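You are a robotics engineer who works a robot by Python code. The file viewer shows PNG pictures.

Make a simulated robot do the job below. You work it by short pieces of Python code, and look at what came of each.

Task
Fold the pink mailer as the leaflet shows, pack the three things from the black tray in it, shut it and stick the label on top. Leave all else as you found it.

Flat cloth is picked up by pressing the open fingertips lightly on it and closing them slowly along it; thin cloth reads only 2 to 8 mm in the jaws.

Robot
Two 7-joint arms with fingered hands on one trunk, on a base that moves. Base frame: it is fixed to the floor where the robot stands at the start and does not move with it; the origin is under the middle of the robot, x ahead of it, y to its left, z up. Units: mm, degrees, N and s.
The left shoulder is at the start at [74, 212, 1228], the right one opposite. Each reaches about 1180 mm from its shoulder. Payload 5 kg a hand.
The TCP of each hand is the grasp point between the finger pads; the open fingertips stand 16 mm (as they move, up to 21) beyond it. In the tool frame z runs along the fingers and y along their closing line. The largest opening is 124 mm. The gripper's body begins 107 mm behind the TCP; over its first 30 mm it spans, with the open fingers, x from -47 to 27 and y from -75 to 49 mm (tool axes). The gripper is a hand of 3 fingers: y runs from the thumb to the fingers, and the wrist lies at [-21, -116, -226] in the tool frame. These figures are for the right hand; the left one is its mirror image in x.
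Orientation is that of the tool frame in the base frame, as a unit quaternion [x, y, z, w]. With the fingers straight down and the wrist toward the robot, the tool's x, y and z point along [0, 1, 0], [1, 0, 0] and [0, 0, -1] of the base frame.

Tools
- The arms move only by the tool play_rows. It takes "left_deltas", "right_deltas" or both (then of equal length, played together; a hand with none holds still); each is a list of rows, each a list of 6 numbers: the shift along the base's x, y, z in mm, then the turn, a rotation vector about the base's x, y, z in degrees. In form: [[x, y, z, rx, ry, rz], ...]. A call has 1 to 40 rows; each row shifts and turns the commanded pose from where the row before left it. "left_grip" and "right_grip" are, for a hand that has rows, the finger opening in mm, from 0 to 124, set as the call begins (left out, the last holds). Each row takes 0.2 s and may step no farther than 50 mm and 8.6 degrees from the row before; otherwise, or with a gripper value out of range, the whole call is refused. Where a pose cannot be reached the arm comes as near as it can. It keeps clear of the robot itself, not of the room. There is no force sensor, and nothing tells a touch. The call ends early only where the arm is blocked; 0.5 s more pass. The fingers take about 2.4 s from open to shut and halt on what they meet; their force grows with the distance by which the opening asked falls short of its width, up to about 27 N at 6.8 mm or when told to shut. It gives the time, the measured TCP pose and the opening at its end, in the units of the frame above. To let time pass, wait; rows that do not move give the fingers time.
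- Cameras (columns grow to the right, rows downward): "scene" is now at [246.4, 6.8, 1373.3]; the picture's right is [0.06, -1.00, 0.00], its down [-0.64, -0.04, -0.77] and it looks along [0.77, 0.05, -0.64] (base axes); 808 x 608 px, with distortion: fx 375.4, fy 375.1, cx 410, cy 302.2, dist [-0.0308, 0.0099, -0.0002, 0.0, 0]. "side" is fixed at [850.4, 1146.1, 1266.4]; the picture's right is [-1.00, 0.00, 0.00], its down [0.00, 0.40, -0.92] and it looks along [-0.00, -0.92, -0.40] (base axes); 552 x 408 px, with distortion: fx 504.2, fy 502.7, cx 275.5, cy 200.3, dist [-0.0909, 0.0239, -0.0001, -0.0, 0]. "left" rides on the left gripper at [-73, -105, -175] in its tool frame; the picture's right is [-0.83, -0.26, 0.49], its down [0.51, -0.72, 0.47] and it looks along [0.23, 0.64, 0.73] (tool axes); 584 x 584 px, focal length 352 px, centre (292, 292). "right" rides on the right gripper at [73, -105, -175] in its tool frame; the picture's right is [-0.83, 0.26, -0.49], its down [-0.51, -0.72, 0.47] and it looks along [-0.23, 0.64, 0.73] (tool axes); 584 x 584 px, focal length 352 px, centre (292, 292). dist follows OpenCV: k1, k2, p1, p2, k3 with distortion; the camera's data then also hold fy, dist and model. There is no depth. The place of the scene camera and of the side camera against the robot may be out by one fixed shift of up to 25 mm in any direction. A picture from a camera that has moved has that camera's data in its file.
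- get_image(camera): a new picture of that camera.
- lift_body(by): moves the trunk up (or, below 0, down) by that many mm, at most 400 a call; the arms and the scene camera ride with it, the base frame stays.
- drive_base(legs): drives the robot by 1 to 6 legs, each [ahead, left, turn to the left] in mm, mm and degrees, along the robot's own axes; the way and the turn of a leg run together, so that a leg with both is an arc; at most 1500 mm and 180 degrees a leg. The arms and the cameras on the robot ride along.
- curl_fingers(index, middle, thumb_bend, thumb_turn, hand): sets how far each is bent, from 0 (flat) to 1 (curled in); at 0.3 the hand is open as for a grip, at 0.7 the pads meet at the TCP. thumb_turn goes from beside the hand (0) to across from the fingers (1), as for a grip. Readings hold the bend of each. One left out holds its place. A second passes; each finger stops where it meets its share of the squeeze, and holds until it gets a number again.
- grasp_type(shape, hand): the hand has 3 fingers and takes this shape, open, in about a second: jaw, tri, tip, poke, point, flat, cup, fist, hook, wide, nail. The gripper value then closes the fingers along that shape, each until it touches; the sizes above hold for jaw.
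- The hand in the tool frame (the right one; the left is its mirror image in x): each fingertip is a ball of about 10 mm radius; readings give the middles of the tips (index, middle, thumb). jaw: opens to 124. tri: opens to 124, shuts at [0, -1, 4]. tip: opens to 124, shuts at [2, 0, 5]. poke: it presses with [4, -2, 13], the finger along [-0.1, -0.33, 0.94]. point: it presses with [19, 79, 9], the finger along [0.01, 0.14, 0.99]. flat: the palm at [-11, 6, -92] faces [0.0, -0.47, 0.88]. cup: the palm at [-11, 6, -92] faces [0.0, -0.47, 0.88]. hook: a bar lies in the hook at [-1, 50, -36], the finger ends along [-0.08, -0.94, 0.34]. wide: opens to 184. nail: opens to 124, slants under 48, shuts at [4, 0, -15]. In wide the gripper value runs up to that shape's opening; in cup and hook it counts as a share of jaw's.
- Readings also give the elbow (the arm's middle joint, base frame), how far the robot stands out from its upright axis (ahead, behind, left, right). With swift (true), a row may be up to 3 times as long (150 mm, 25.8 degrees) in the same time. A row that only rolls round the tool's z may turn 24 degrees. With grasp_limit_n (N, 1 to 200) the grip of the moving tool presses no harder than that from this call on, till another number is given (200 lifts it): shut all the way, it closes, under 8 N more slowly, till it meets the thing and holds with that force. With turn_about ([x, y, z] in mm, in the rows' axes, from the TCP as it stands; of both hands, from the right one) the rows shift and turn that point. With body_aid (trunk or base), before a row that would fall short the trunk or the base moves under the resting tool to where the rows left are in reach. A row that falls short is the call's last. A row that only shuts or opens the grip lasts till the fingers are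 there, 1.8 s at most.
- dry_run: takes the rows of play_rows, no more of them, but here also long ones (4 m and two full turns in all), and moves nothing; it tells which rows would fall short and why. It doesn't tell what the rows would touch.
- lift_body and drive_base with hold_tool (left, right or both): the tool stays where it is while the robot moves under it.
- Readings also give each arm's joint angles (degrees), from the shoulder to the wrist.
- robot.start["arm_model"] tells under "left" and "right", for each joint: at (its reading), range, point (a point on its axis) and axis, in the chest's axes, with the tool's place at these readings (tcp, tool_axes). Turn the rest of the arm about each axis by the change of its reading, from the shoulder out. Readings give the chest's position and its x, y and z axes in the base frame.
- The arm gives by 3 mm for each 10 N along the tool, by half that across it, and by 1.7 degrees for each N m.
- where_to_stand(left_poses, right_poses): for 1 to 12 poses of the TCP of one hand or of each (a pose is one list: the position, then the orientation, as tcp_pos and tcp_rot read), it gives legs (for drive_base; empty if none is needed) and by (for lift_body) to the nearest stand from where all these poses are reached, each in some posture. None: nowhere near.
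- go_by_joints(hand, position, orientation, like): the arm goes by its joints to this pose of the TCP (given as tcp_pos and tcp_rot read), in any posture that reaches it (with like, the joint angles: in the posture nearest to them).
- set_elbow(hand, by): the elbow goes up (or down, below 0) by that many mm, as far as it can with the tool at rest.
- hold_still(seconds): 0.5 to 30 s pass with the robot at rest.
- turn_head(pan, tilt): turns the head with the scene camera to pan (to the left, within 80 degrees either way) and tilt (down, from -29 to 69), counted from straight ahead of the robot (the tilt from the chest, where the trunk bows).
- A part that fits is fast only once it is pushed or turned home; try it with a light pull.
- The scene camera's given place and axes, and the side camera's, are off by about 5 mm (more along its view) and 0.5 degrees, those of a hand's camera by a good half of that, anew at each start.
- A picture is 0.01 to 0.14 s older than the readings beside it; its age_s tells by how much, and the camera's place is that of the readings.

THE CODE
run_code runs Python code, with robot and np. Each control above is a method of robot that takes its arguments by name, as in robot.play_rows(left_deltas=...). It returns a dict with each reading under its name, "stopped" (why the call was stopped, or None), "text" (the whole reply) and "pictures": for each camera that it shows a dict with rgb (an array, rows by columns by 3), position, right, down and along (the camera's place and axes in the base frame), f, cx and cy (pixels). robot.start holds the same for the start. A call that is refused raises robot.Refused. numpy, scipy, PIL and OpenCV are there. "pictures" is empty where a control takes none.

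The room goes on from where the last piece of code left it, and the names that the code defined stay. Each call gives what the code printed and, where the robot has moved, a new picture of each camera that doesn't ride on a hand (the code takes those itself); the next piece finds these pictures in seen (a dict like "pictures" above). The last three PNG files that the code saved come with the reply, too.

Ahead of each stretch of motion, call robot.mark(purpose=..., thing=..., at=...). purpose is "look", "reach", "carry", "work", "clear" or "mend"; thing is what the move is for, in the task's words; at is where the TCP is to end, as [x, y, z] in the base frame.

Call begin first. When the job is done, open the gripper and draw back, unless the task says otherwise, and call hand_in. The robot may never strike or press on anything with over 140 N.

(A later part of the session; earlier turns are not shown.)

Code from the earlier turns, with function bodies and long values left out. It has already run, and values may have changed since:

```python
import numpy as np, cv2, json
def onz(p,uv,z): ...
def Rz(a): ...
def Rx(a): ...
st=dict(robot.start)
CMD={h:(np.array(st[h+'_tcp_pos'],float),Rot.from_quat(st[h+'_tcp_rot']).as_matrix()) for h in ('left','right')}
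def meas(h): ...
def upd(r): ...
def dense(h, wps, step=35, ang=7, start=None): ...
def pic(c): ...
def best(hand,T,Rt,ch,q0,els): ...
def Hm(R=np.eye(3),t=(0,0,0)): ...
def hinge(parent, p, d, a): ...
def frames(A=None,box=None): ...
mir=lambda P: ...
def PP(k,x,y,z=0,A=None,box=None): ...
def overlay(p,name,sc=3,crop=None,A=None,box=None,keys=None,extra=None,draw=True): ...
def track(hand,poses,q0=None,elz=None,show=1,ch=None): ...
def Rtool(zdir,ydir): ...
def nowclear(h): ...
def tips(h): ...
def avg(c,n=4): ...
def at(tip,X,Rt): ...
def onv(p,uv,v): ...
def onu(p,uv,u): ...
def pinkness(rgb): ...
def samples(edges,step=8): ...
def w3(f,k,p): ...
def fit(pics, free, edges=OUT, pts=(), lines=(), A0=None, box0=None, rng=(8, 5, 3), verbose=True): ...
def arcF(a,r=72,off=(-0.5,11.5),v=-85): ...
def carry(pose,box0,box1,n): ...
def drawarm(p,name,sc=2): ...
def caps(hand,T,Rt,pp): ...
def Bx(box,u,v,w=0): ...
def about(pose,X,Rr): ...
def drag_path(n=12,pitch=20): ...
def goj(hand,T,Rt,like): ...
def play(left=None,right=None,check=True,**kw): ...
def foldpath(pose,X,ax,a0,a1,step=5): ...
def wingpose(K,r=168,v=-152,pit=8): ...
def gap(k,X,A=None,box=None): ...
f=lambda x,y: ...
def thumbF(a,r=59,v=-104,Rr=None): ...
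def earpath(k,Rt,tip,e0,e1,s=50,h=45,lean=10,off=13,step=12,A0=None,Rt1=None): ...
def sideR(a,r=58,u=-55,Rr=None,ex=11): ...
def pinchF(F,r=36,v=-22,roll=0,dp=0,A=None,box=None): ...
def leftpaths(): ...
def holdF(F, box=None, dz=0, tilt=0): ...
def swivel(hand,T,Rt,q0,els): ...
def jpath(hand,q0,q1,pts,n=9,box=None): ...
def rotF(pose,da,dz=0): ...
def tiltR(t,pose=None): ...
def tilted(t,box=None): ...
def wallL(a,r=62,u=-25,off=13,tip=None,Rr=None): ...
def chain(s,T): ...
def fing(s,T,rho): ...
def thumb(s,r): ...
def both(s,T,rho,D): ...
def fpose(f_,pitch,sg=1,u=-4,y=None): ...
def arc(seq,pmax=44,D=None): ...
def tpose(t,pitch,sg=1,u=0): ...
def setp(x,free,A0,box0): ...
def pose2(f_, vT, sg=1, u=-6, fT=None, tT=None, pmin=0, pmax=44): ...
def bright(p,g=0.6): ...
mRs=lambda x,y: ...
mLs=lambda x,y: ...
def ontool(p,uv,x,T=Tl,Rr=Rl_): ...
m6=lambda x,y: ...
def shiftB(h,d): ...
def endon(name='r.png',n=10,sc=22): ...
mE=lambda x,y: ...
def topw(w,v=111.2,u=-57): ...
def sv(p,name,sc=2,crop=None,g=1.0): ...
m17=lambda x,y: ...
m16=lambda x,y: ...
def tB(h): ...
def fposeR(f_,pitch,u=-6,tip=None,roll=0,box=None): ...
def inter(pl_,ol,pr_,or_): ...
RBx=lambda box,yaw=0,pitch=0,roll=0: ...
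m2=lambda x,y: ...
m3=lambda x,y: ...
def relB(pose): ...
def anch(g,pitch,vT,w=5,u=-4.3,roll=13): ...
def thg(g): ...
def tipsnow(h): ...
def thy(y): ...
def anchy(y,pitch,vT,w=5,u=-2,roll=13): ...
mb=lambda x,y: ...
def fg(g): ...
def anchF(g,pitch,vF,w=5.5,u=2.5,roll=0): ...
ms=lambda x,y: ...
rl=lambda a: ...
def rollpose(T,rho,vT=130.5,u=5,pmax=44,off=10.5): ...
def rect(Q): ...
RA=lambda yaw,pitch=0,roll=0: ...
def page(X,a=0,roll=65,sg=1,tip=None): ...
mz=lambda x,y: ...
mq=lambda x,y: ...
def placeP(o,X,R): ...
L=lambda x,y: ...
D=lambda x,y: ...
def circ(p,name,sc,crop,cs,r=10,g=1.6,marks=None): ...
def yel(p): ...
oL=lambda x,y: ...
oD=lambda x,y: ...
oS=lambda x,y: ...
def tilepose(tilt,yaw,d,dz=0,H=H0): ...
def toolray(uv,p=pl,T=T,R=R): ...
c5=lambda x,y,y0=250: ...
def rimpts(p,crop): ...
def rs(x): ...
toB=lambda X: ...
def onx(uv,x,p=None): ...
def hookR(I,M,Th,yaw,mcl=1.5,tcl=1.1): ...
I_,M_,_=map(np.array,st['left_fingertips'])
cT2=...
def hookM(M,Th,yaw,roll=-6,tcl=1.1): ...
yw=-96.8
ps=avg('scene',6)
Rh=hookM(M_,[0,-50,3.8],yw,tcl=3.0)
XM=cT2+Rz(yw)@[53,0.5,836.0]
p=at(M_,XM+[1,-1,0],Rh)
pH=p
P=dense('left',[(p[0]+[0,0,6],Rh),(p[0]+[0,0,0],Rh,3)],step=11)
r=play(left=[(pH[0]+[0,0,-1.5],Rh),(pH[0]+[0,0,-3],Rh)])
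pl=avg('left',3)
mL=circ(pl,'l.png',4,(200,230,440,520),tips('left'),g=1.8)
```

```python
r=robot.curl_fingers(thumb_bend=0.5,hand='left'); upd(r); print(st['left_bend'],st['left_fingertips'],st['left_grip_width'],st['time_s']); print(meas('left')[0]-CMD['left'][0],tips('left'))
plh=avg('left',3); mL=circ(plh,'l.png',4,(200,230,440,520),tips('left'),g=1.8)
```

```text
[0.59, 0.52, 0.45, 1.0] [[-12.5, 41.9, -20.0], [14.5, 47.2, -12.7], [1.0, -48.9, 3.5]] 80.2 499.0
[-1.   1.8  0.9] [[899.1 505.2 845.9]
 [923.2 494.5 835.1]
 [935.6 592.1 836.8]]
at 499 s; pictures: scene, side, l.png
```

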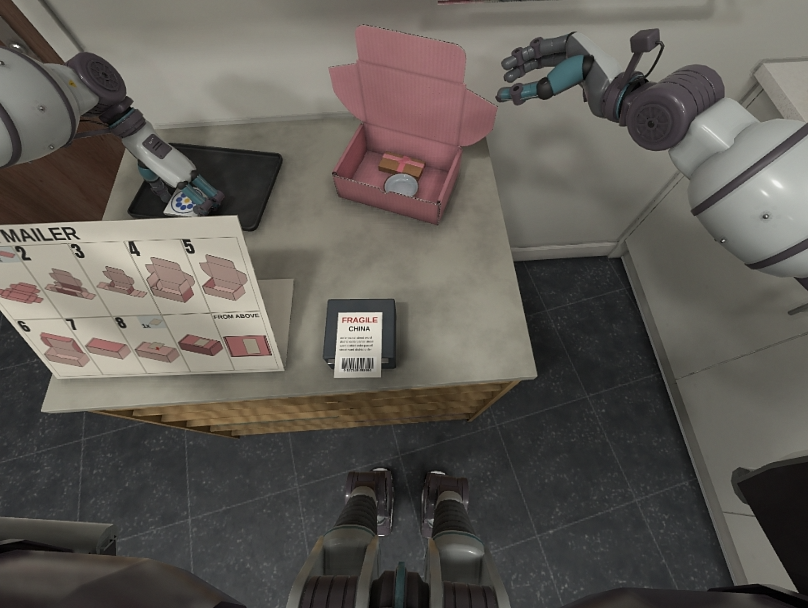

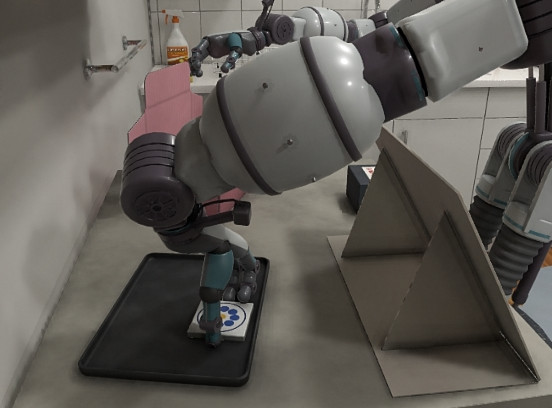

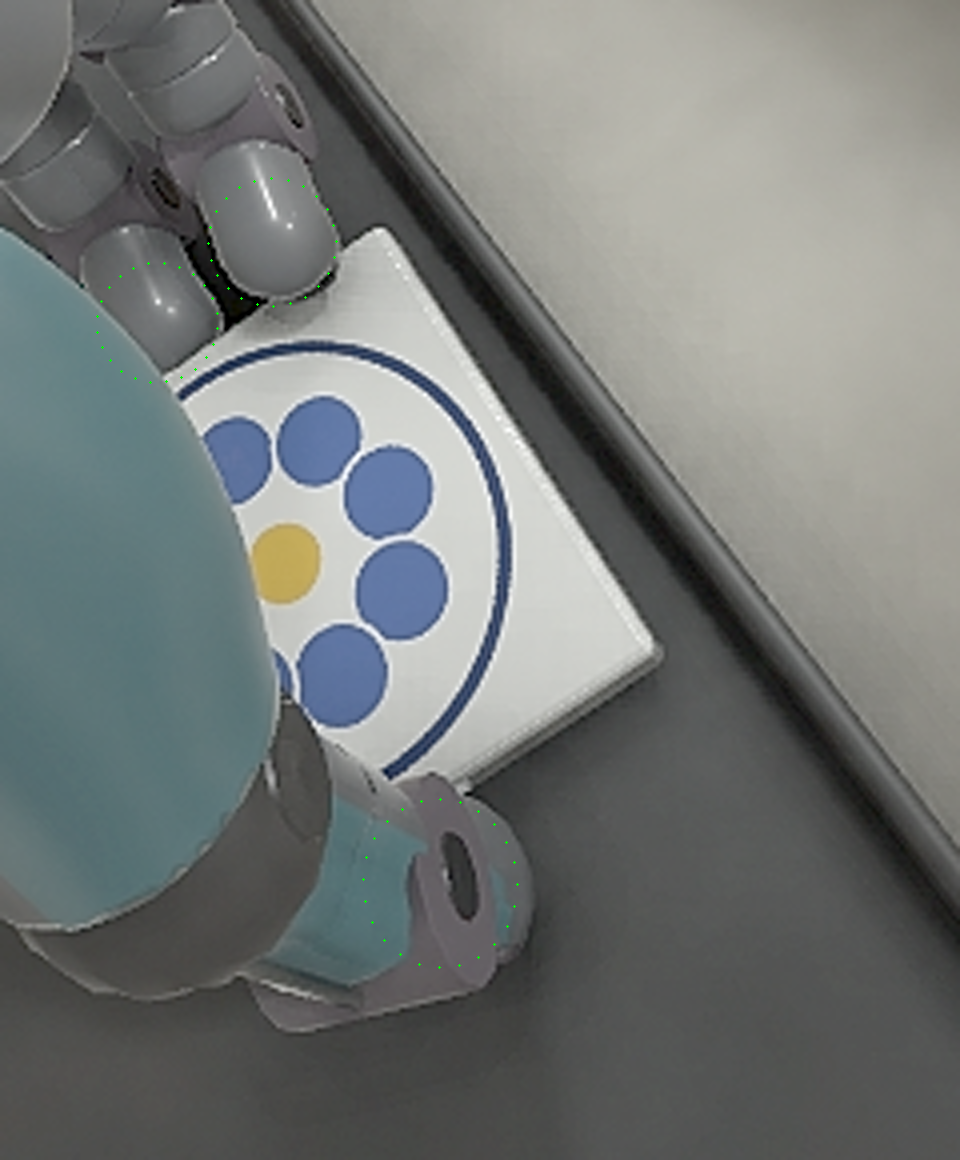

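```python
Ph0=(CMD['left'][0]+[0,0,1.2],CMD['left'][1])
c_=onz(plh,mL(285,563)+[.6,.4],835); A_=onz(plh,mL(384,228)+[.6,.4],835); B_=onz(plh,mL(657,648)+[.6,.4],835); y0=-np.degrees(np.arctan2(*(B_-A_)[:2])); print(c_,A_,B_,y0)
c0t=np.array([*c_[:2],826.6])
def tpose(lift,yaw,c,dz=0):
    # tile centre (flat) at c, yaw; -y edge raised by lift deg about the +y bottom edge
    E0=c0t+Rz(y0)@[0,39.6,0]; E=np.array([c[0],c[1],826.6+dz])+Rz(yaw)@[0,39.6,0]; M=Rz(yaw)@Rx(-lift)@Rz(-y0)
    return (E+M@(Ph0[0]-E0),M@Ph0[1])
P=[tpose(0,y0,c0t,-1.2),tpose(.3,y0,c0t,-.8)]+[tpose(a,y0,c0t) for a in (.7,1.3,2,2.9,3.9,5)]
print([ (p[0]+p[1]@M_).round(1) for p in P[-1:]])
r=play(left=P); print(st['left_bend'],st['left_fingertips'],tips('left'))
pl=avg('left',3); mL=circ(pl,'l.png',4,(200,230,440,520),tips('left'),g=1.8); pd=pic('side'); mD=circ(pd,'d.png',9,(170,260,290,370),[],g=1.8)
```

```text
[928.6 543.4 835. ] [884.2 510.6 835. ] [894.4 588.1 835. ] -7.486582726484984
[array([924.4, 493.5, 842.1])]
left tcp [922.  544.  835.6] err [-0.6 -0.3 -0.3] [ 0.2 -0.1  0.1] grip 77.9 elbow [593.3, 595.6, 1258.8] q [76.5, 54.0, -95.2, 55.6, -57.5, 79.6, 67.7]
[0.59, 0.51, 0.49, 1.0] [[-12.5, 41.9, -20.0], [14.7, 47.3, -11.8], [0.1, -46.7, 3.0]] [[899.8 505.  852.9]
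 [923.9 493.5 841.8]
 [934.7 589.  836.7]]
at 502 s; pictures: scene, side, l.png, d.png
```

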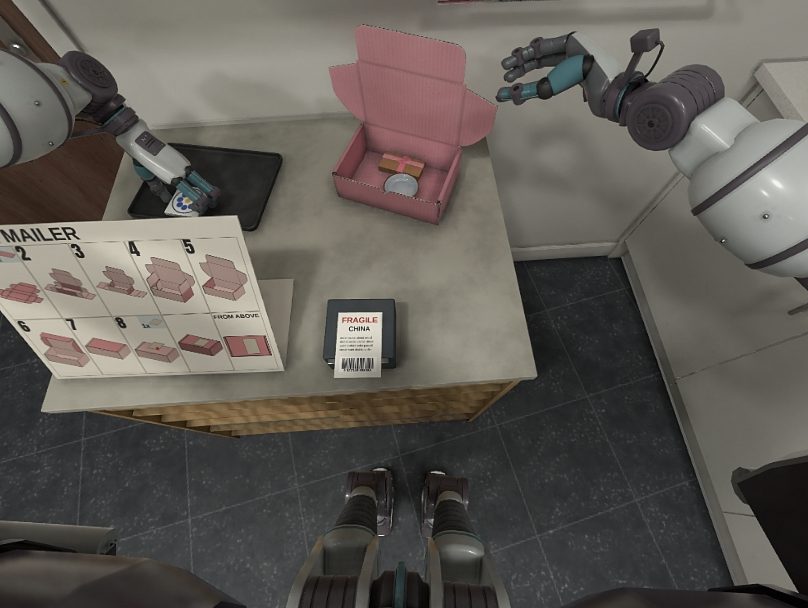

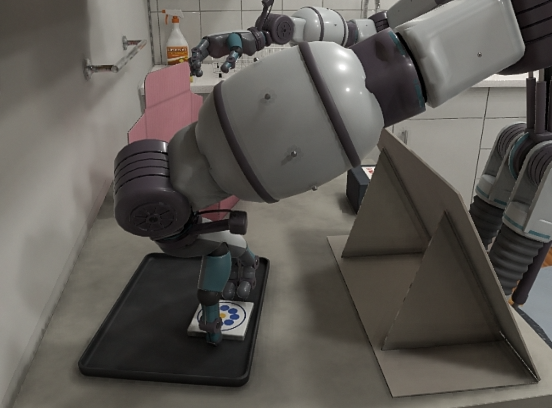

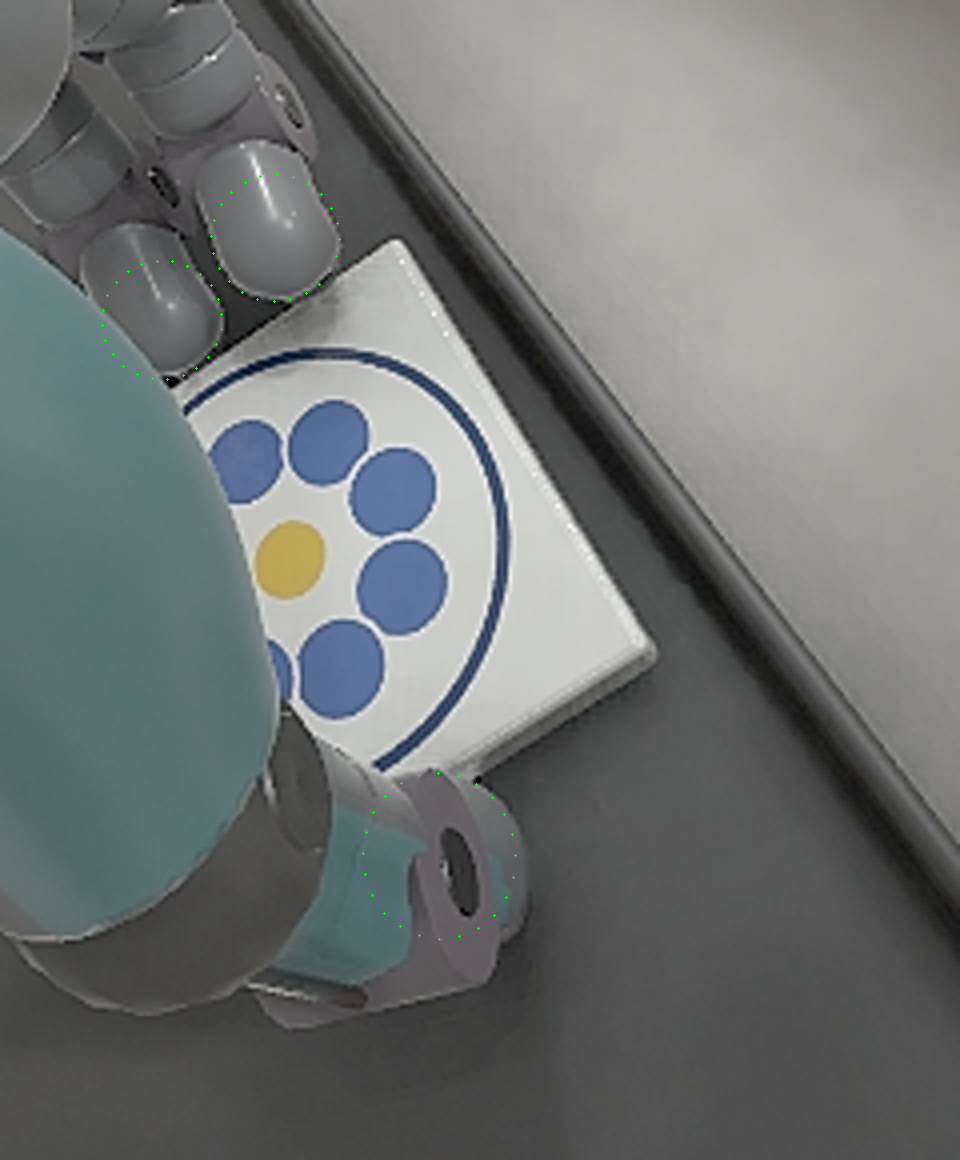

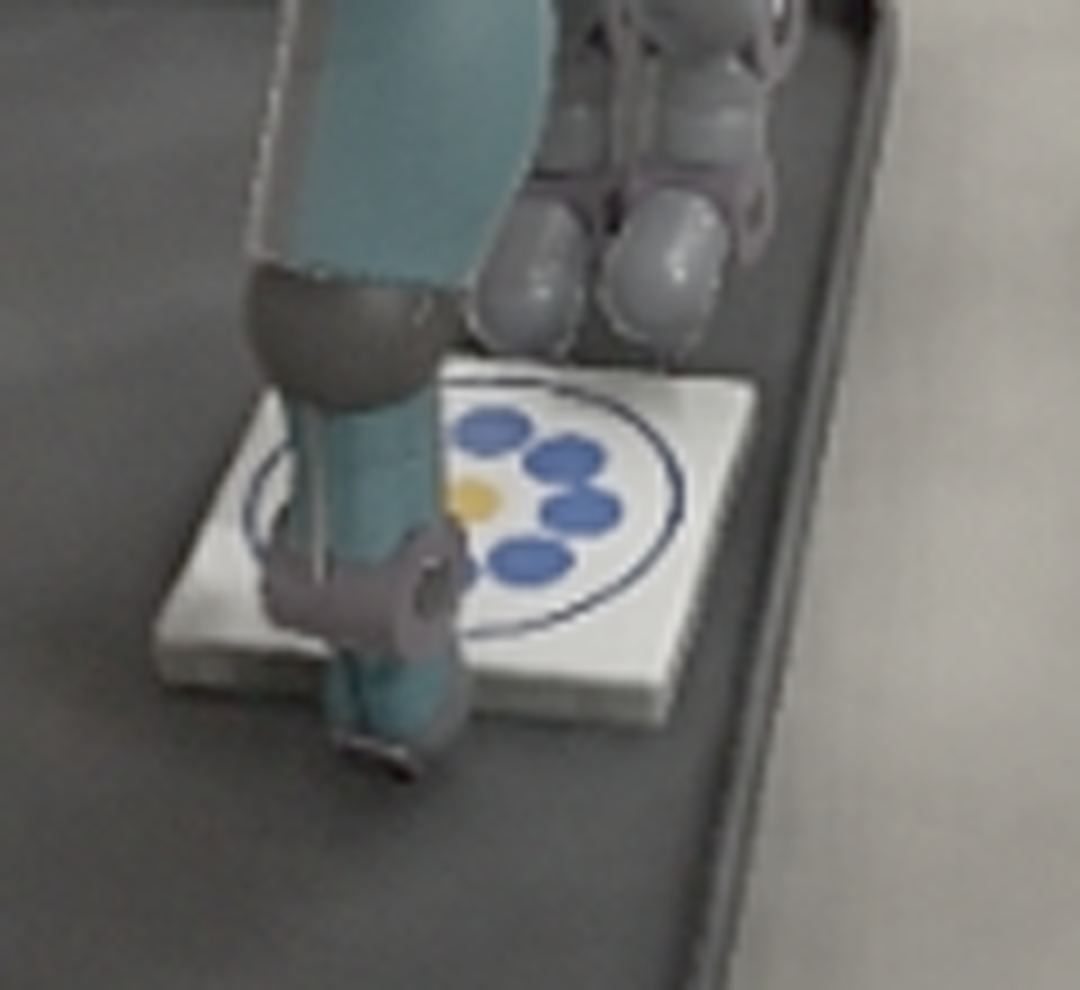

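```python
r=robot.curl_fingers(thumb_bend=0.41,hand='left'); upd(r); print(st['left_bend'],st['left_fingertips'])
c1=onz(pl,mL(290,560)+[.6,.4],835); print(c1)
XM=np.array([*c1[:2],834.2])+Rz(-97.5)@[50.5,0,0]; Rh=hookM(M_,[0,-49,3.5],-97.5,tcl=1.6); pH=at(M_,XM+[0.8,-1.2,0],Rh)
P=dense('left',[(pH[0]+[0,0,3],Rh),(pH[0]+[0,0,-1.5],Rh,2.5)],step=5,ang=2.5)
r=play(left=P,grasp_limit_n=16); print(tips('left'),st['left_fingertips'])
pl=avg('left',3); mL=circ(pl,'l.png',4,(200,230,440,520),tips('left'),g=1.8)
```

```text
[0.59, 0.51, 0.42, 0.99] [[-12.5, 41.9, -20.0], [14.7, 47.3, -11.8], [-0.2, -58.4, 2.9]]
[929.7 541.  835. ]
d [-9.4 -8.9] I-M [ -8.1 -25.2  11.8] Th-M [-98.9  -0.    1.6]
left tcp [921.6 540.9 831.2] err [-1.3  0.1  1.1] [ 0.1  0.1 -0. ] grip 86.5 elbow [594.6, 599.1, 1261.4] q [77.3, 54.2, -96.6, 58.5, -61.3, 77.2, 70.6]
[[898.7 501.2 845.6]
 [922.8 490.6 836.1]
 [938.  594.4 836.7]] [[-12.5, 41.9, -20.0], [14.5, 46.4, -13.9], [0.4, -56.1, 3.3]]
at 504 s; pictures: scene, side, l.png
```

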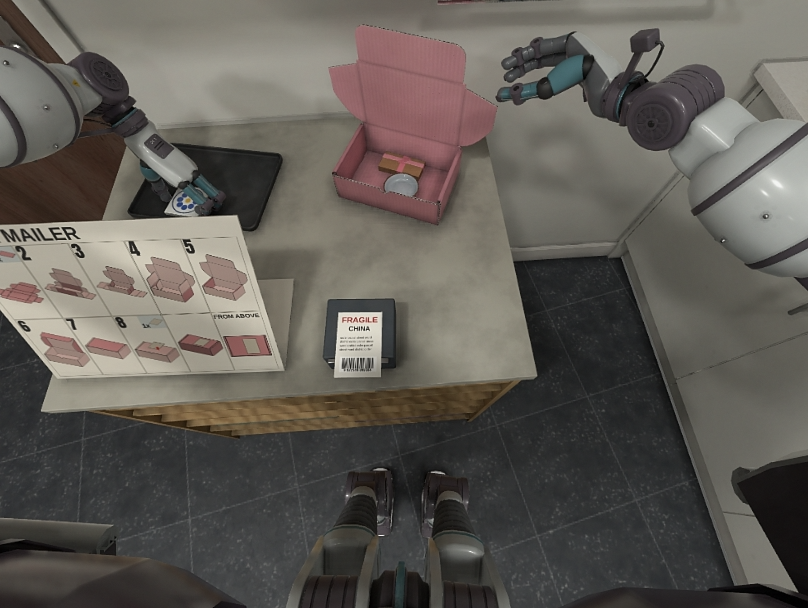

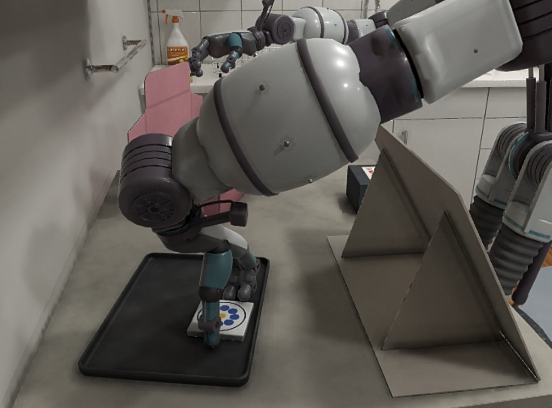

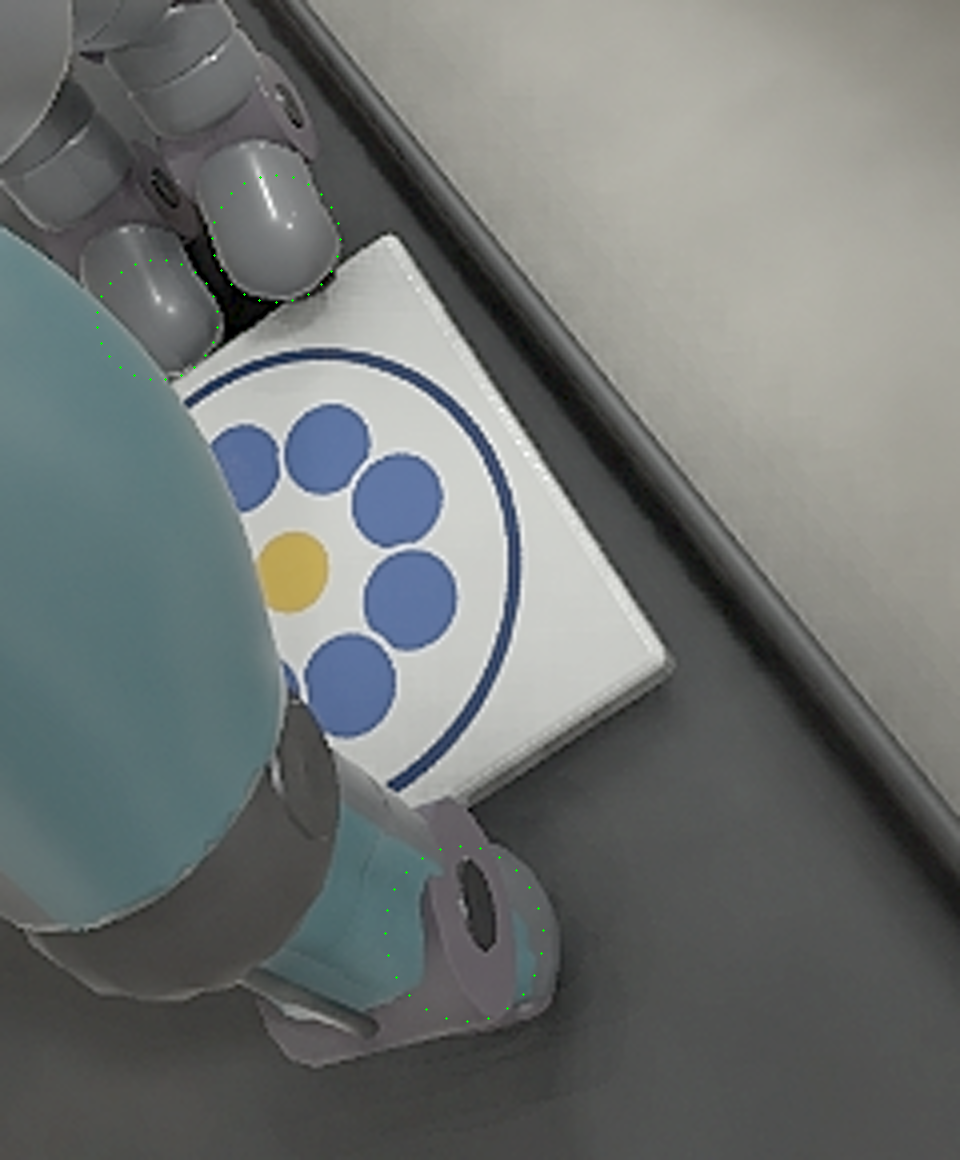

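```python
r=robot.curl_fingers(thumb_bend=0.62,hand='left'); upd(r); print(st['left_bend'],st['left_fingertips'])
pa=avg('left',3); mL=circ(pa,'a.png',4,(200,230,440,520),tips('left'),g=1.8)
r=robot.hold_still(seconds=0.7); upd(r); print(st['left_bend'],st['left_fingertips']); print(meas('left')[0]-CMD['left'][0],tips('left'))
plh=avg('left',3); mL=circ(plh,'l.png',4,(200,230,440,520),tips('left'),g=1.8); pd=avg('side',4); mD=circ(pd,'d.png',9,(170,260,290,370),[],g=1.8)
```

```text
[0.59, 0.49, 0.36, 1.0] [[-12.5, 41.9, -20.0], [15.2, 49.7, -12.4], [5.3, -44.4, 5.6]]
[0.59, 0.49, 0.36, 1.0] [[-12.5, 41.9, -20.0], [15.2, 49.7, -12.4], [4.6, -43.7, 6.1]]
[0.9 1.  3.1] [[900.6 501.9 846.8]
 [924.5 488.4 835.1]
 [940.6 582.8 834.4]]
at 506 s; pictures: scene, side, a.png, l.png, d.png
```

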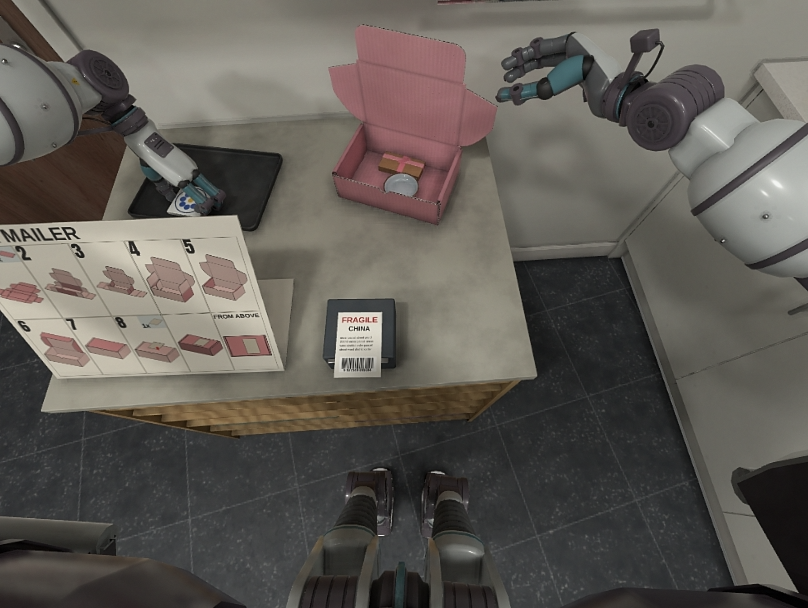

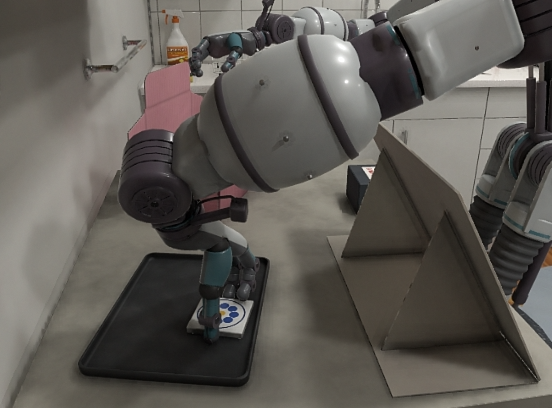

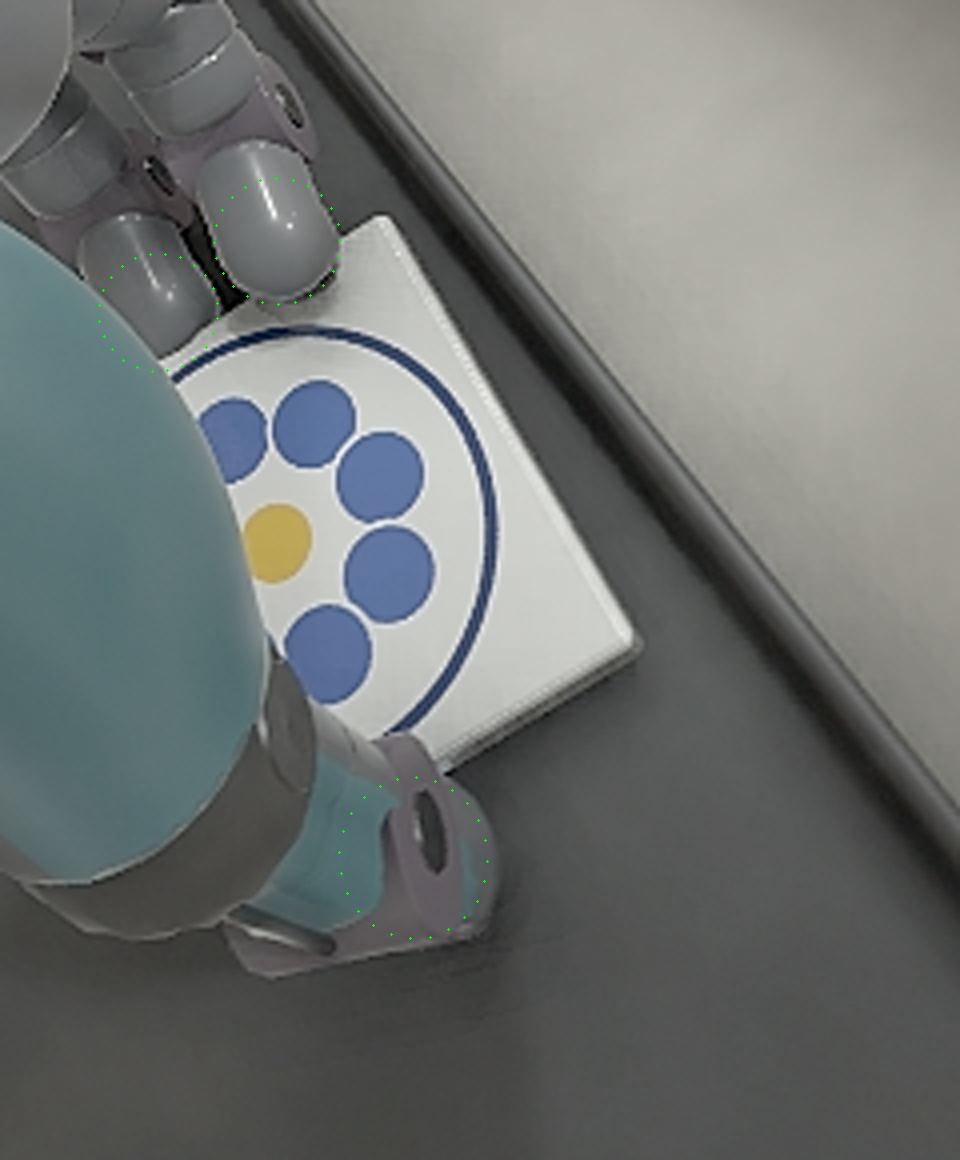

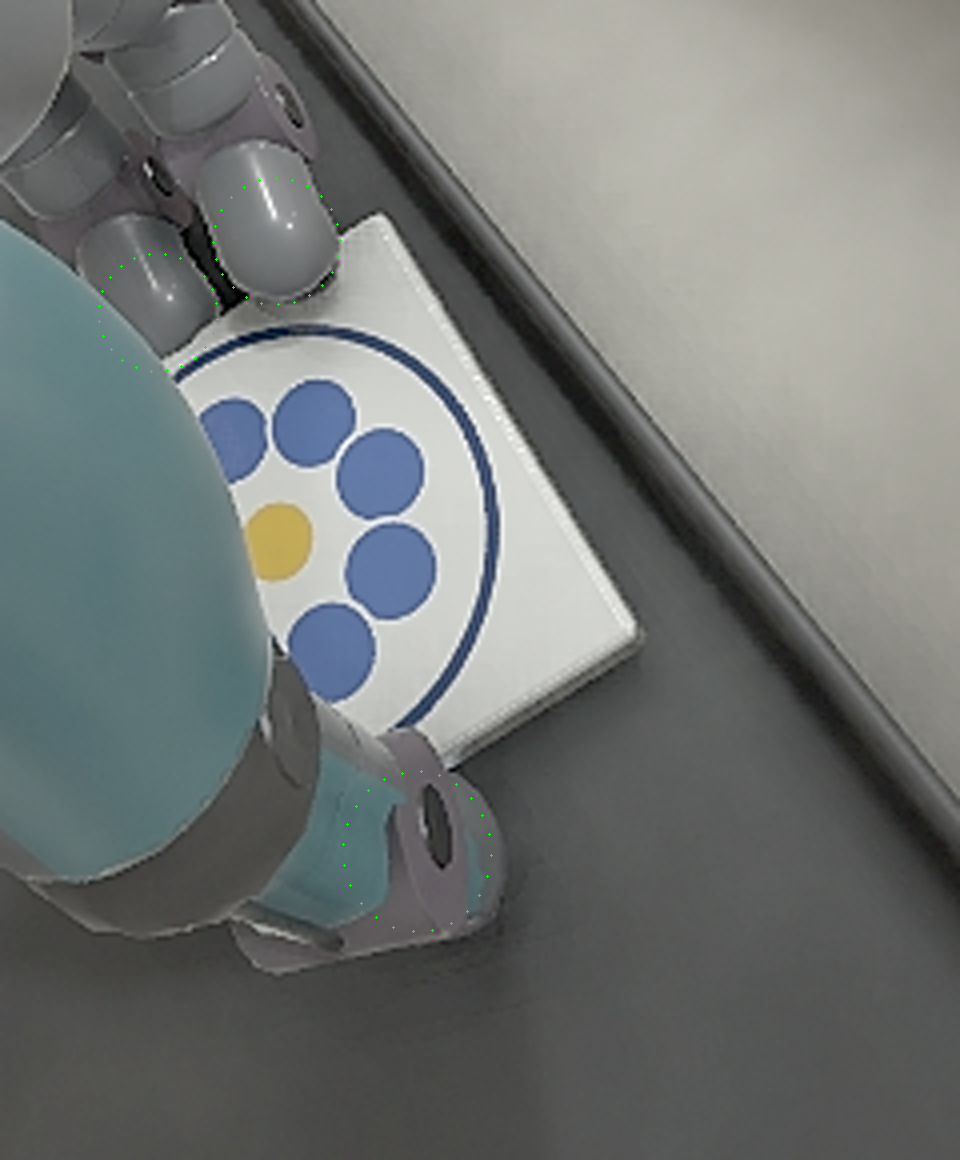

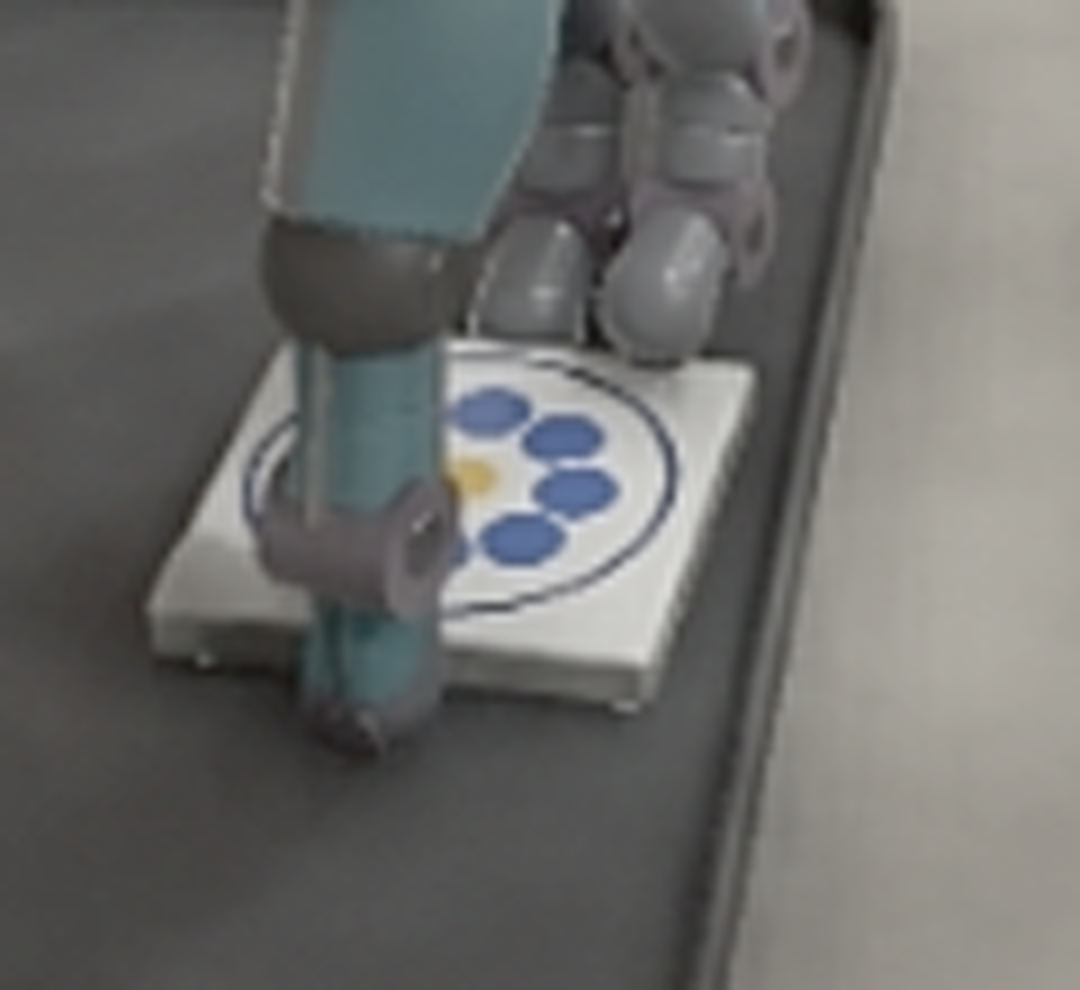

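```python
Ph0=CMD['left']; Mc=Ph0[0]+Ph0[1]@np.array([15.2,49.7,-12.4])
A_=onz(plh,mL(382,214)+[.6,.4],835); B_=onz(plh,mL(636,627)+[.6,.4],835); y0=-np.degrees(np.arctan2(*(B_-A_)[:2])); c0t=onz(plh,mL(276,542)+[.6,.4],835); print(A_,B_,y0,c0t)
def tl(b,dyaw=0,d=(0,0,0)):
    p=about(Ph0,Mc,Rz(y0)@Rx(b)@Rz(-y0)); p=about(p,c0t,Rz(dyaw)); return (p[0]+np.array(d,float),p[1])
P=[tl(b,0,(0,0,min(b,1.)*0.8)) for b in (.4,.8,1.2,1.6,2,2.4,2.9,3.5,4.2,5,5.8)]
o=track('left',[tl(6),tl(15),tl(15,26,(5,0,0)),tl(15,26,(-15,0,0))])
r=play(left=P); print(st['left_bend'],st['left_fingertips'],tips('left'))
pl=avg('left',3); mL=circ(pl,'l.png',4,(200,230,440,520),tips('left'),g=1.8); pd=avg('side',4); mD=circ(pd,'d.png',9,(170,260,290,370),[],g=1.8)
```

```text
[885.1 504.6 835. ] [898.2 581.  835. ] -9.729896074656958 [931.1 535.5 835. ]
0 [923. 541. 836.] [ 79.  55. -98.  63. -67.  74.  77.] 0.0 [ 587.  603. 1272.] {'leaf': (77, 'bulb'), 'shelf': (119, 'bulb')}
1 [923. 540. 844.] [  81.   56. -100.   70.  -77.   72.   86.] 0.0 [ 584.  608. 1283.] {'leaf': (78, 'bulb'), 'shelf': (114, 'bulb')}
2 [927. 536. 844.] [ 81.  57. -99.  69. -74.  67. 108.] 0.0 [ 580.  611. 1283.] {'leaf': (76, 'bulb'), 'shelf': (115, 'bulb')}
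3 [907. 536. 844.] [  81.   59. -100.   73.  -75.   65.  110.] 0.0 [ 564.  623. 1288.] {'leaf': (64, 'bulb')}
left tcp [922.4 541.1 837.4] err [-0.5  0.3  1.2] [-0.6 -0.2  0.3] grip 73.7 elbow [586.4, 605.4, 1273.5] q [79.2, 55.5, -98.3, 63.6, -66.4, 74.2, 76.3]
[0.59, 0.48, 0.36, 1.0] [[-12.5, 41.9, -20.0], [15.3, 52.3, -13.4], [4.7, -40.8, 6.4]] [[899.5 500.1 847.8]
 [923.  485.  835.8]
 [938.  579.5 840.7]]
at 509 s; pictures: scene, side, l.png, d.png
```

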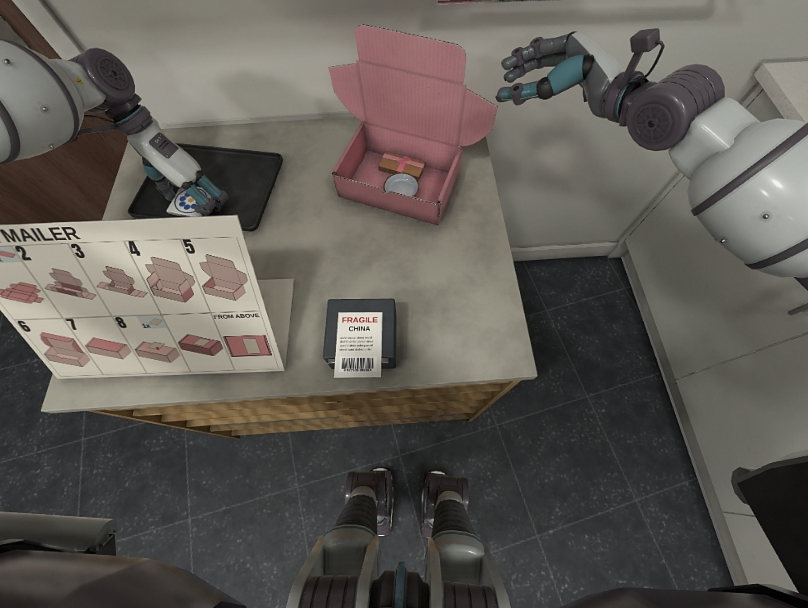

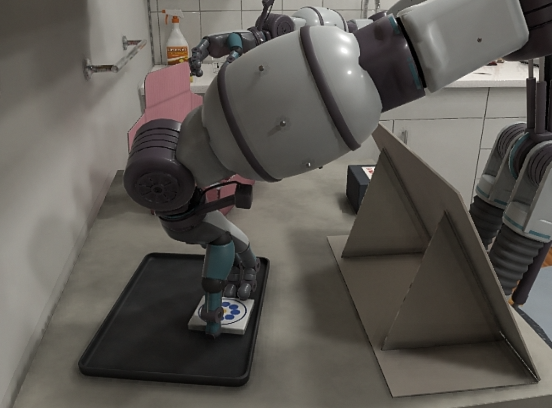

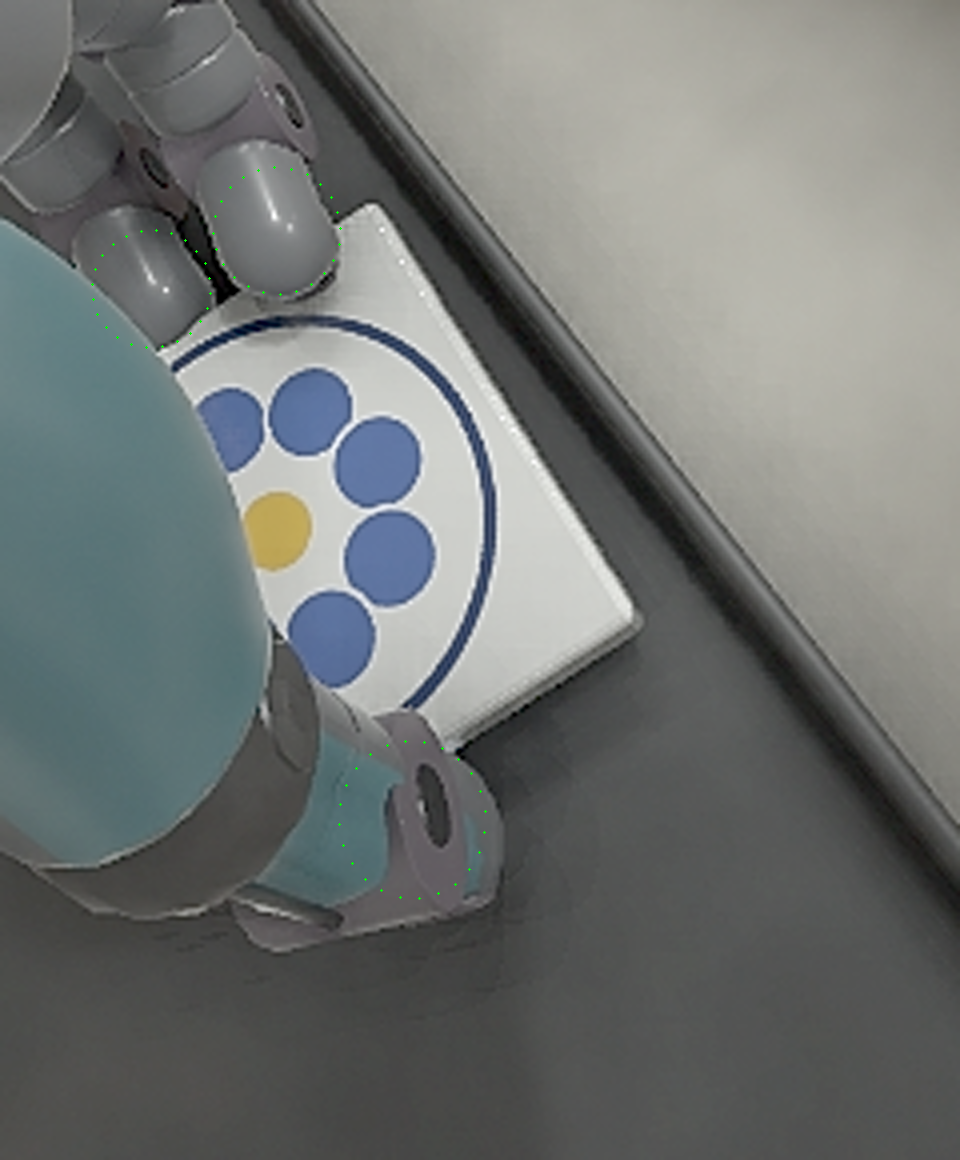

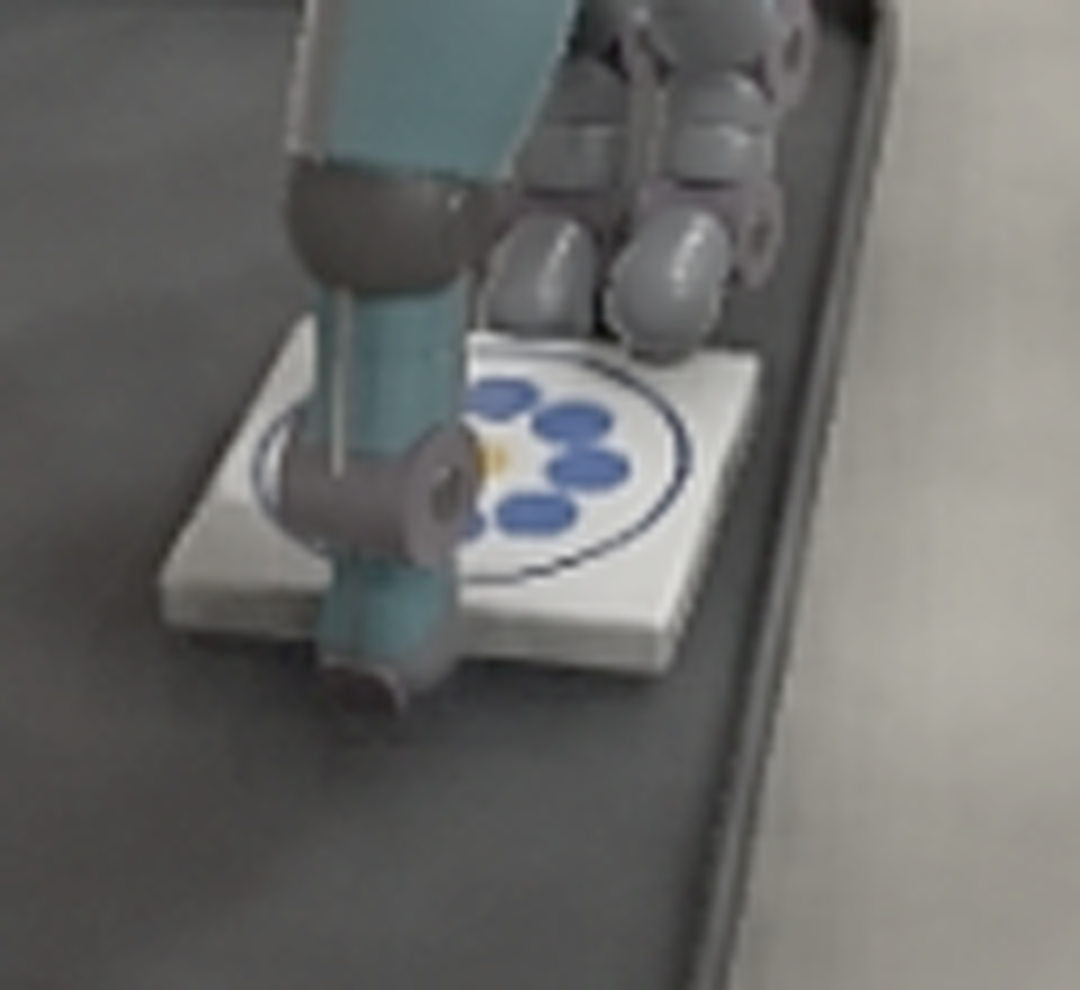

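```python
dz=lambda b:0.8+max(b-8,0)*0.2
seq=[(6.6,0),(7.6,0),(8.8,0),(10,0.5),(11.2,1.5),(12.4,3),(13.5,5),(14.3,7.5),(14.5,10),(14.5,13),(14.5,16),(14.5,18.5),(14.5,20)]
P=[tl(b,y,(0,0,dz(b))) for b,y in seq]
r=play(left=P); print(st['left_bend'],st['left_fingertips'],tips('left'),nowclear('left'))
pl=avg('left',3); mL=circ(pl,'l.png',4,(200,230,440,520),tips('left'),g=1.8); pd=avg('side',4); mD=circ(pd,'d.png',9,(170,260,290,370),[],g=1.8)
```

```text
left tcp [920.3 535.3 845.4] err [-1.4 -1.4 -0. ] [-0.6 -0.2 -0.4] grip 70.1 elbow [580.0, 615.2, 1292.5] q [82.1, 57.2, -101.9, 69.8, -72.5, 66.8, 102.1]
[0.59, 0.45, 0.34, 1.0] [[-12.5, 41.9, -20.0], [16.1, 55.1, -13.1], [3.1, -37.1, 7.8]] [[912.4 488.  849.1]
 [940.1 481.  834.1]
 [920.9 572.7 852.2]] {'leaf': (77, 'bulb'), 'shelf': (114, 'bulb')}
at 512 s; pictures: scene, side, l.png, d.png
```

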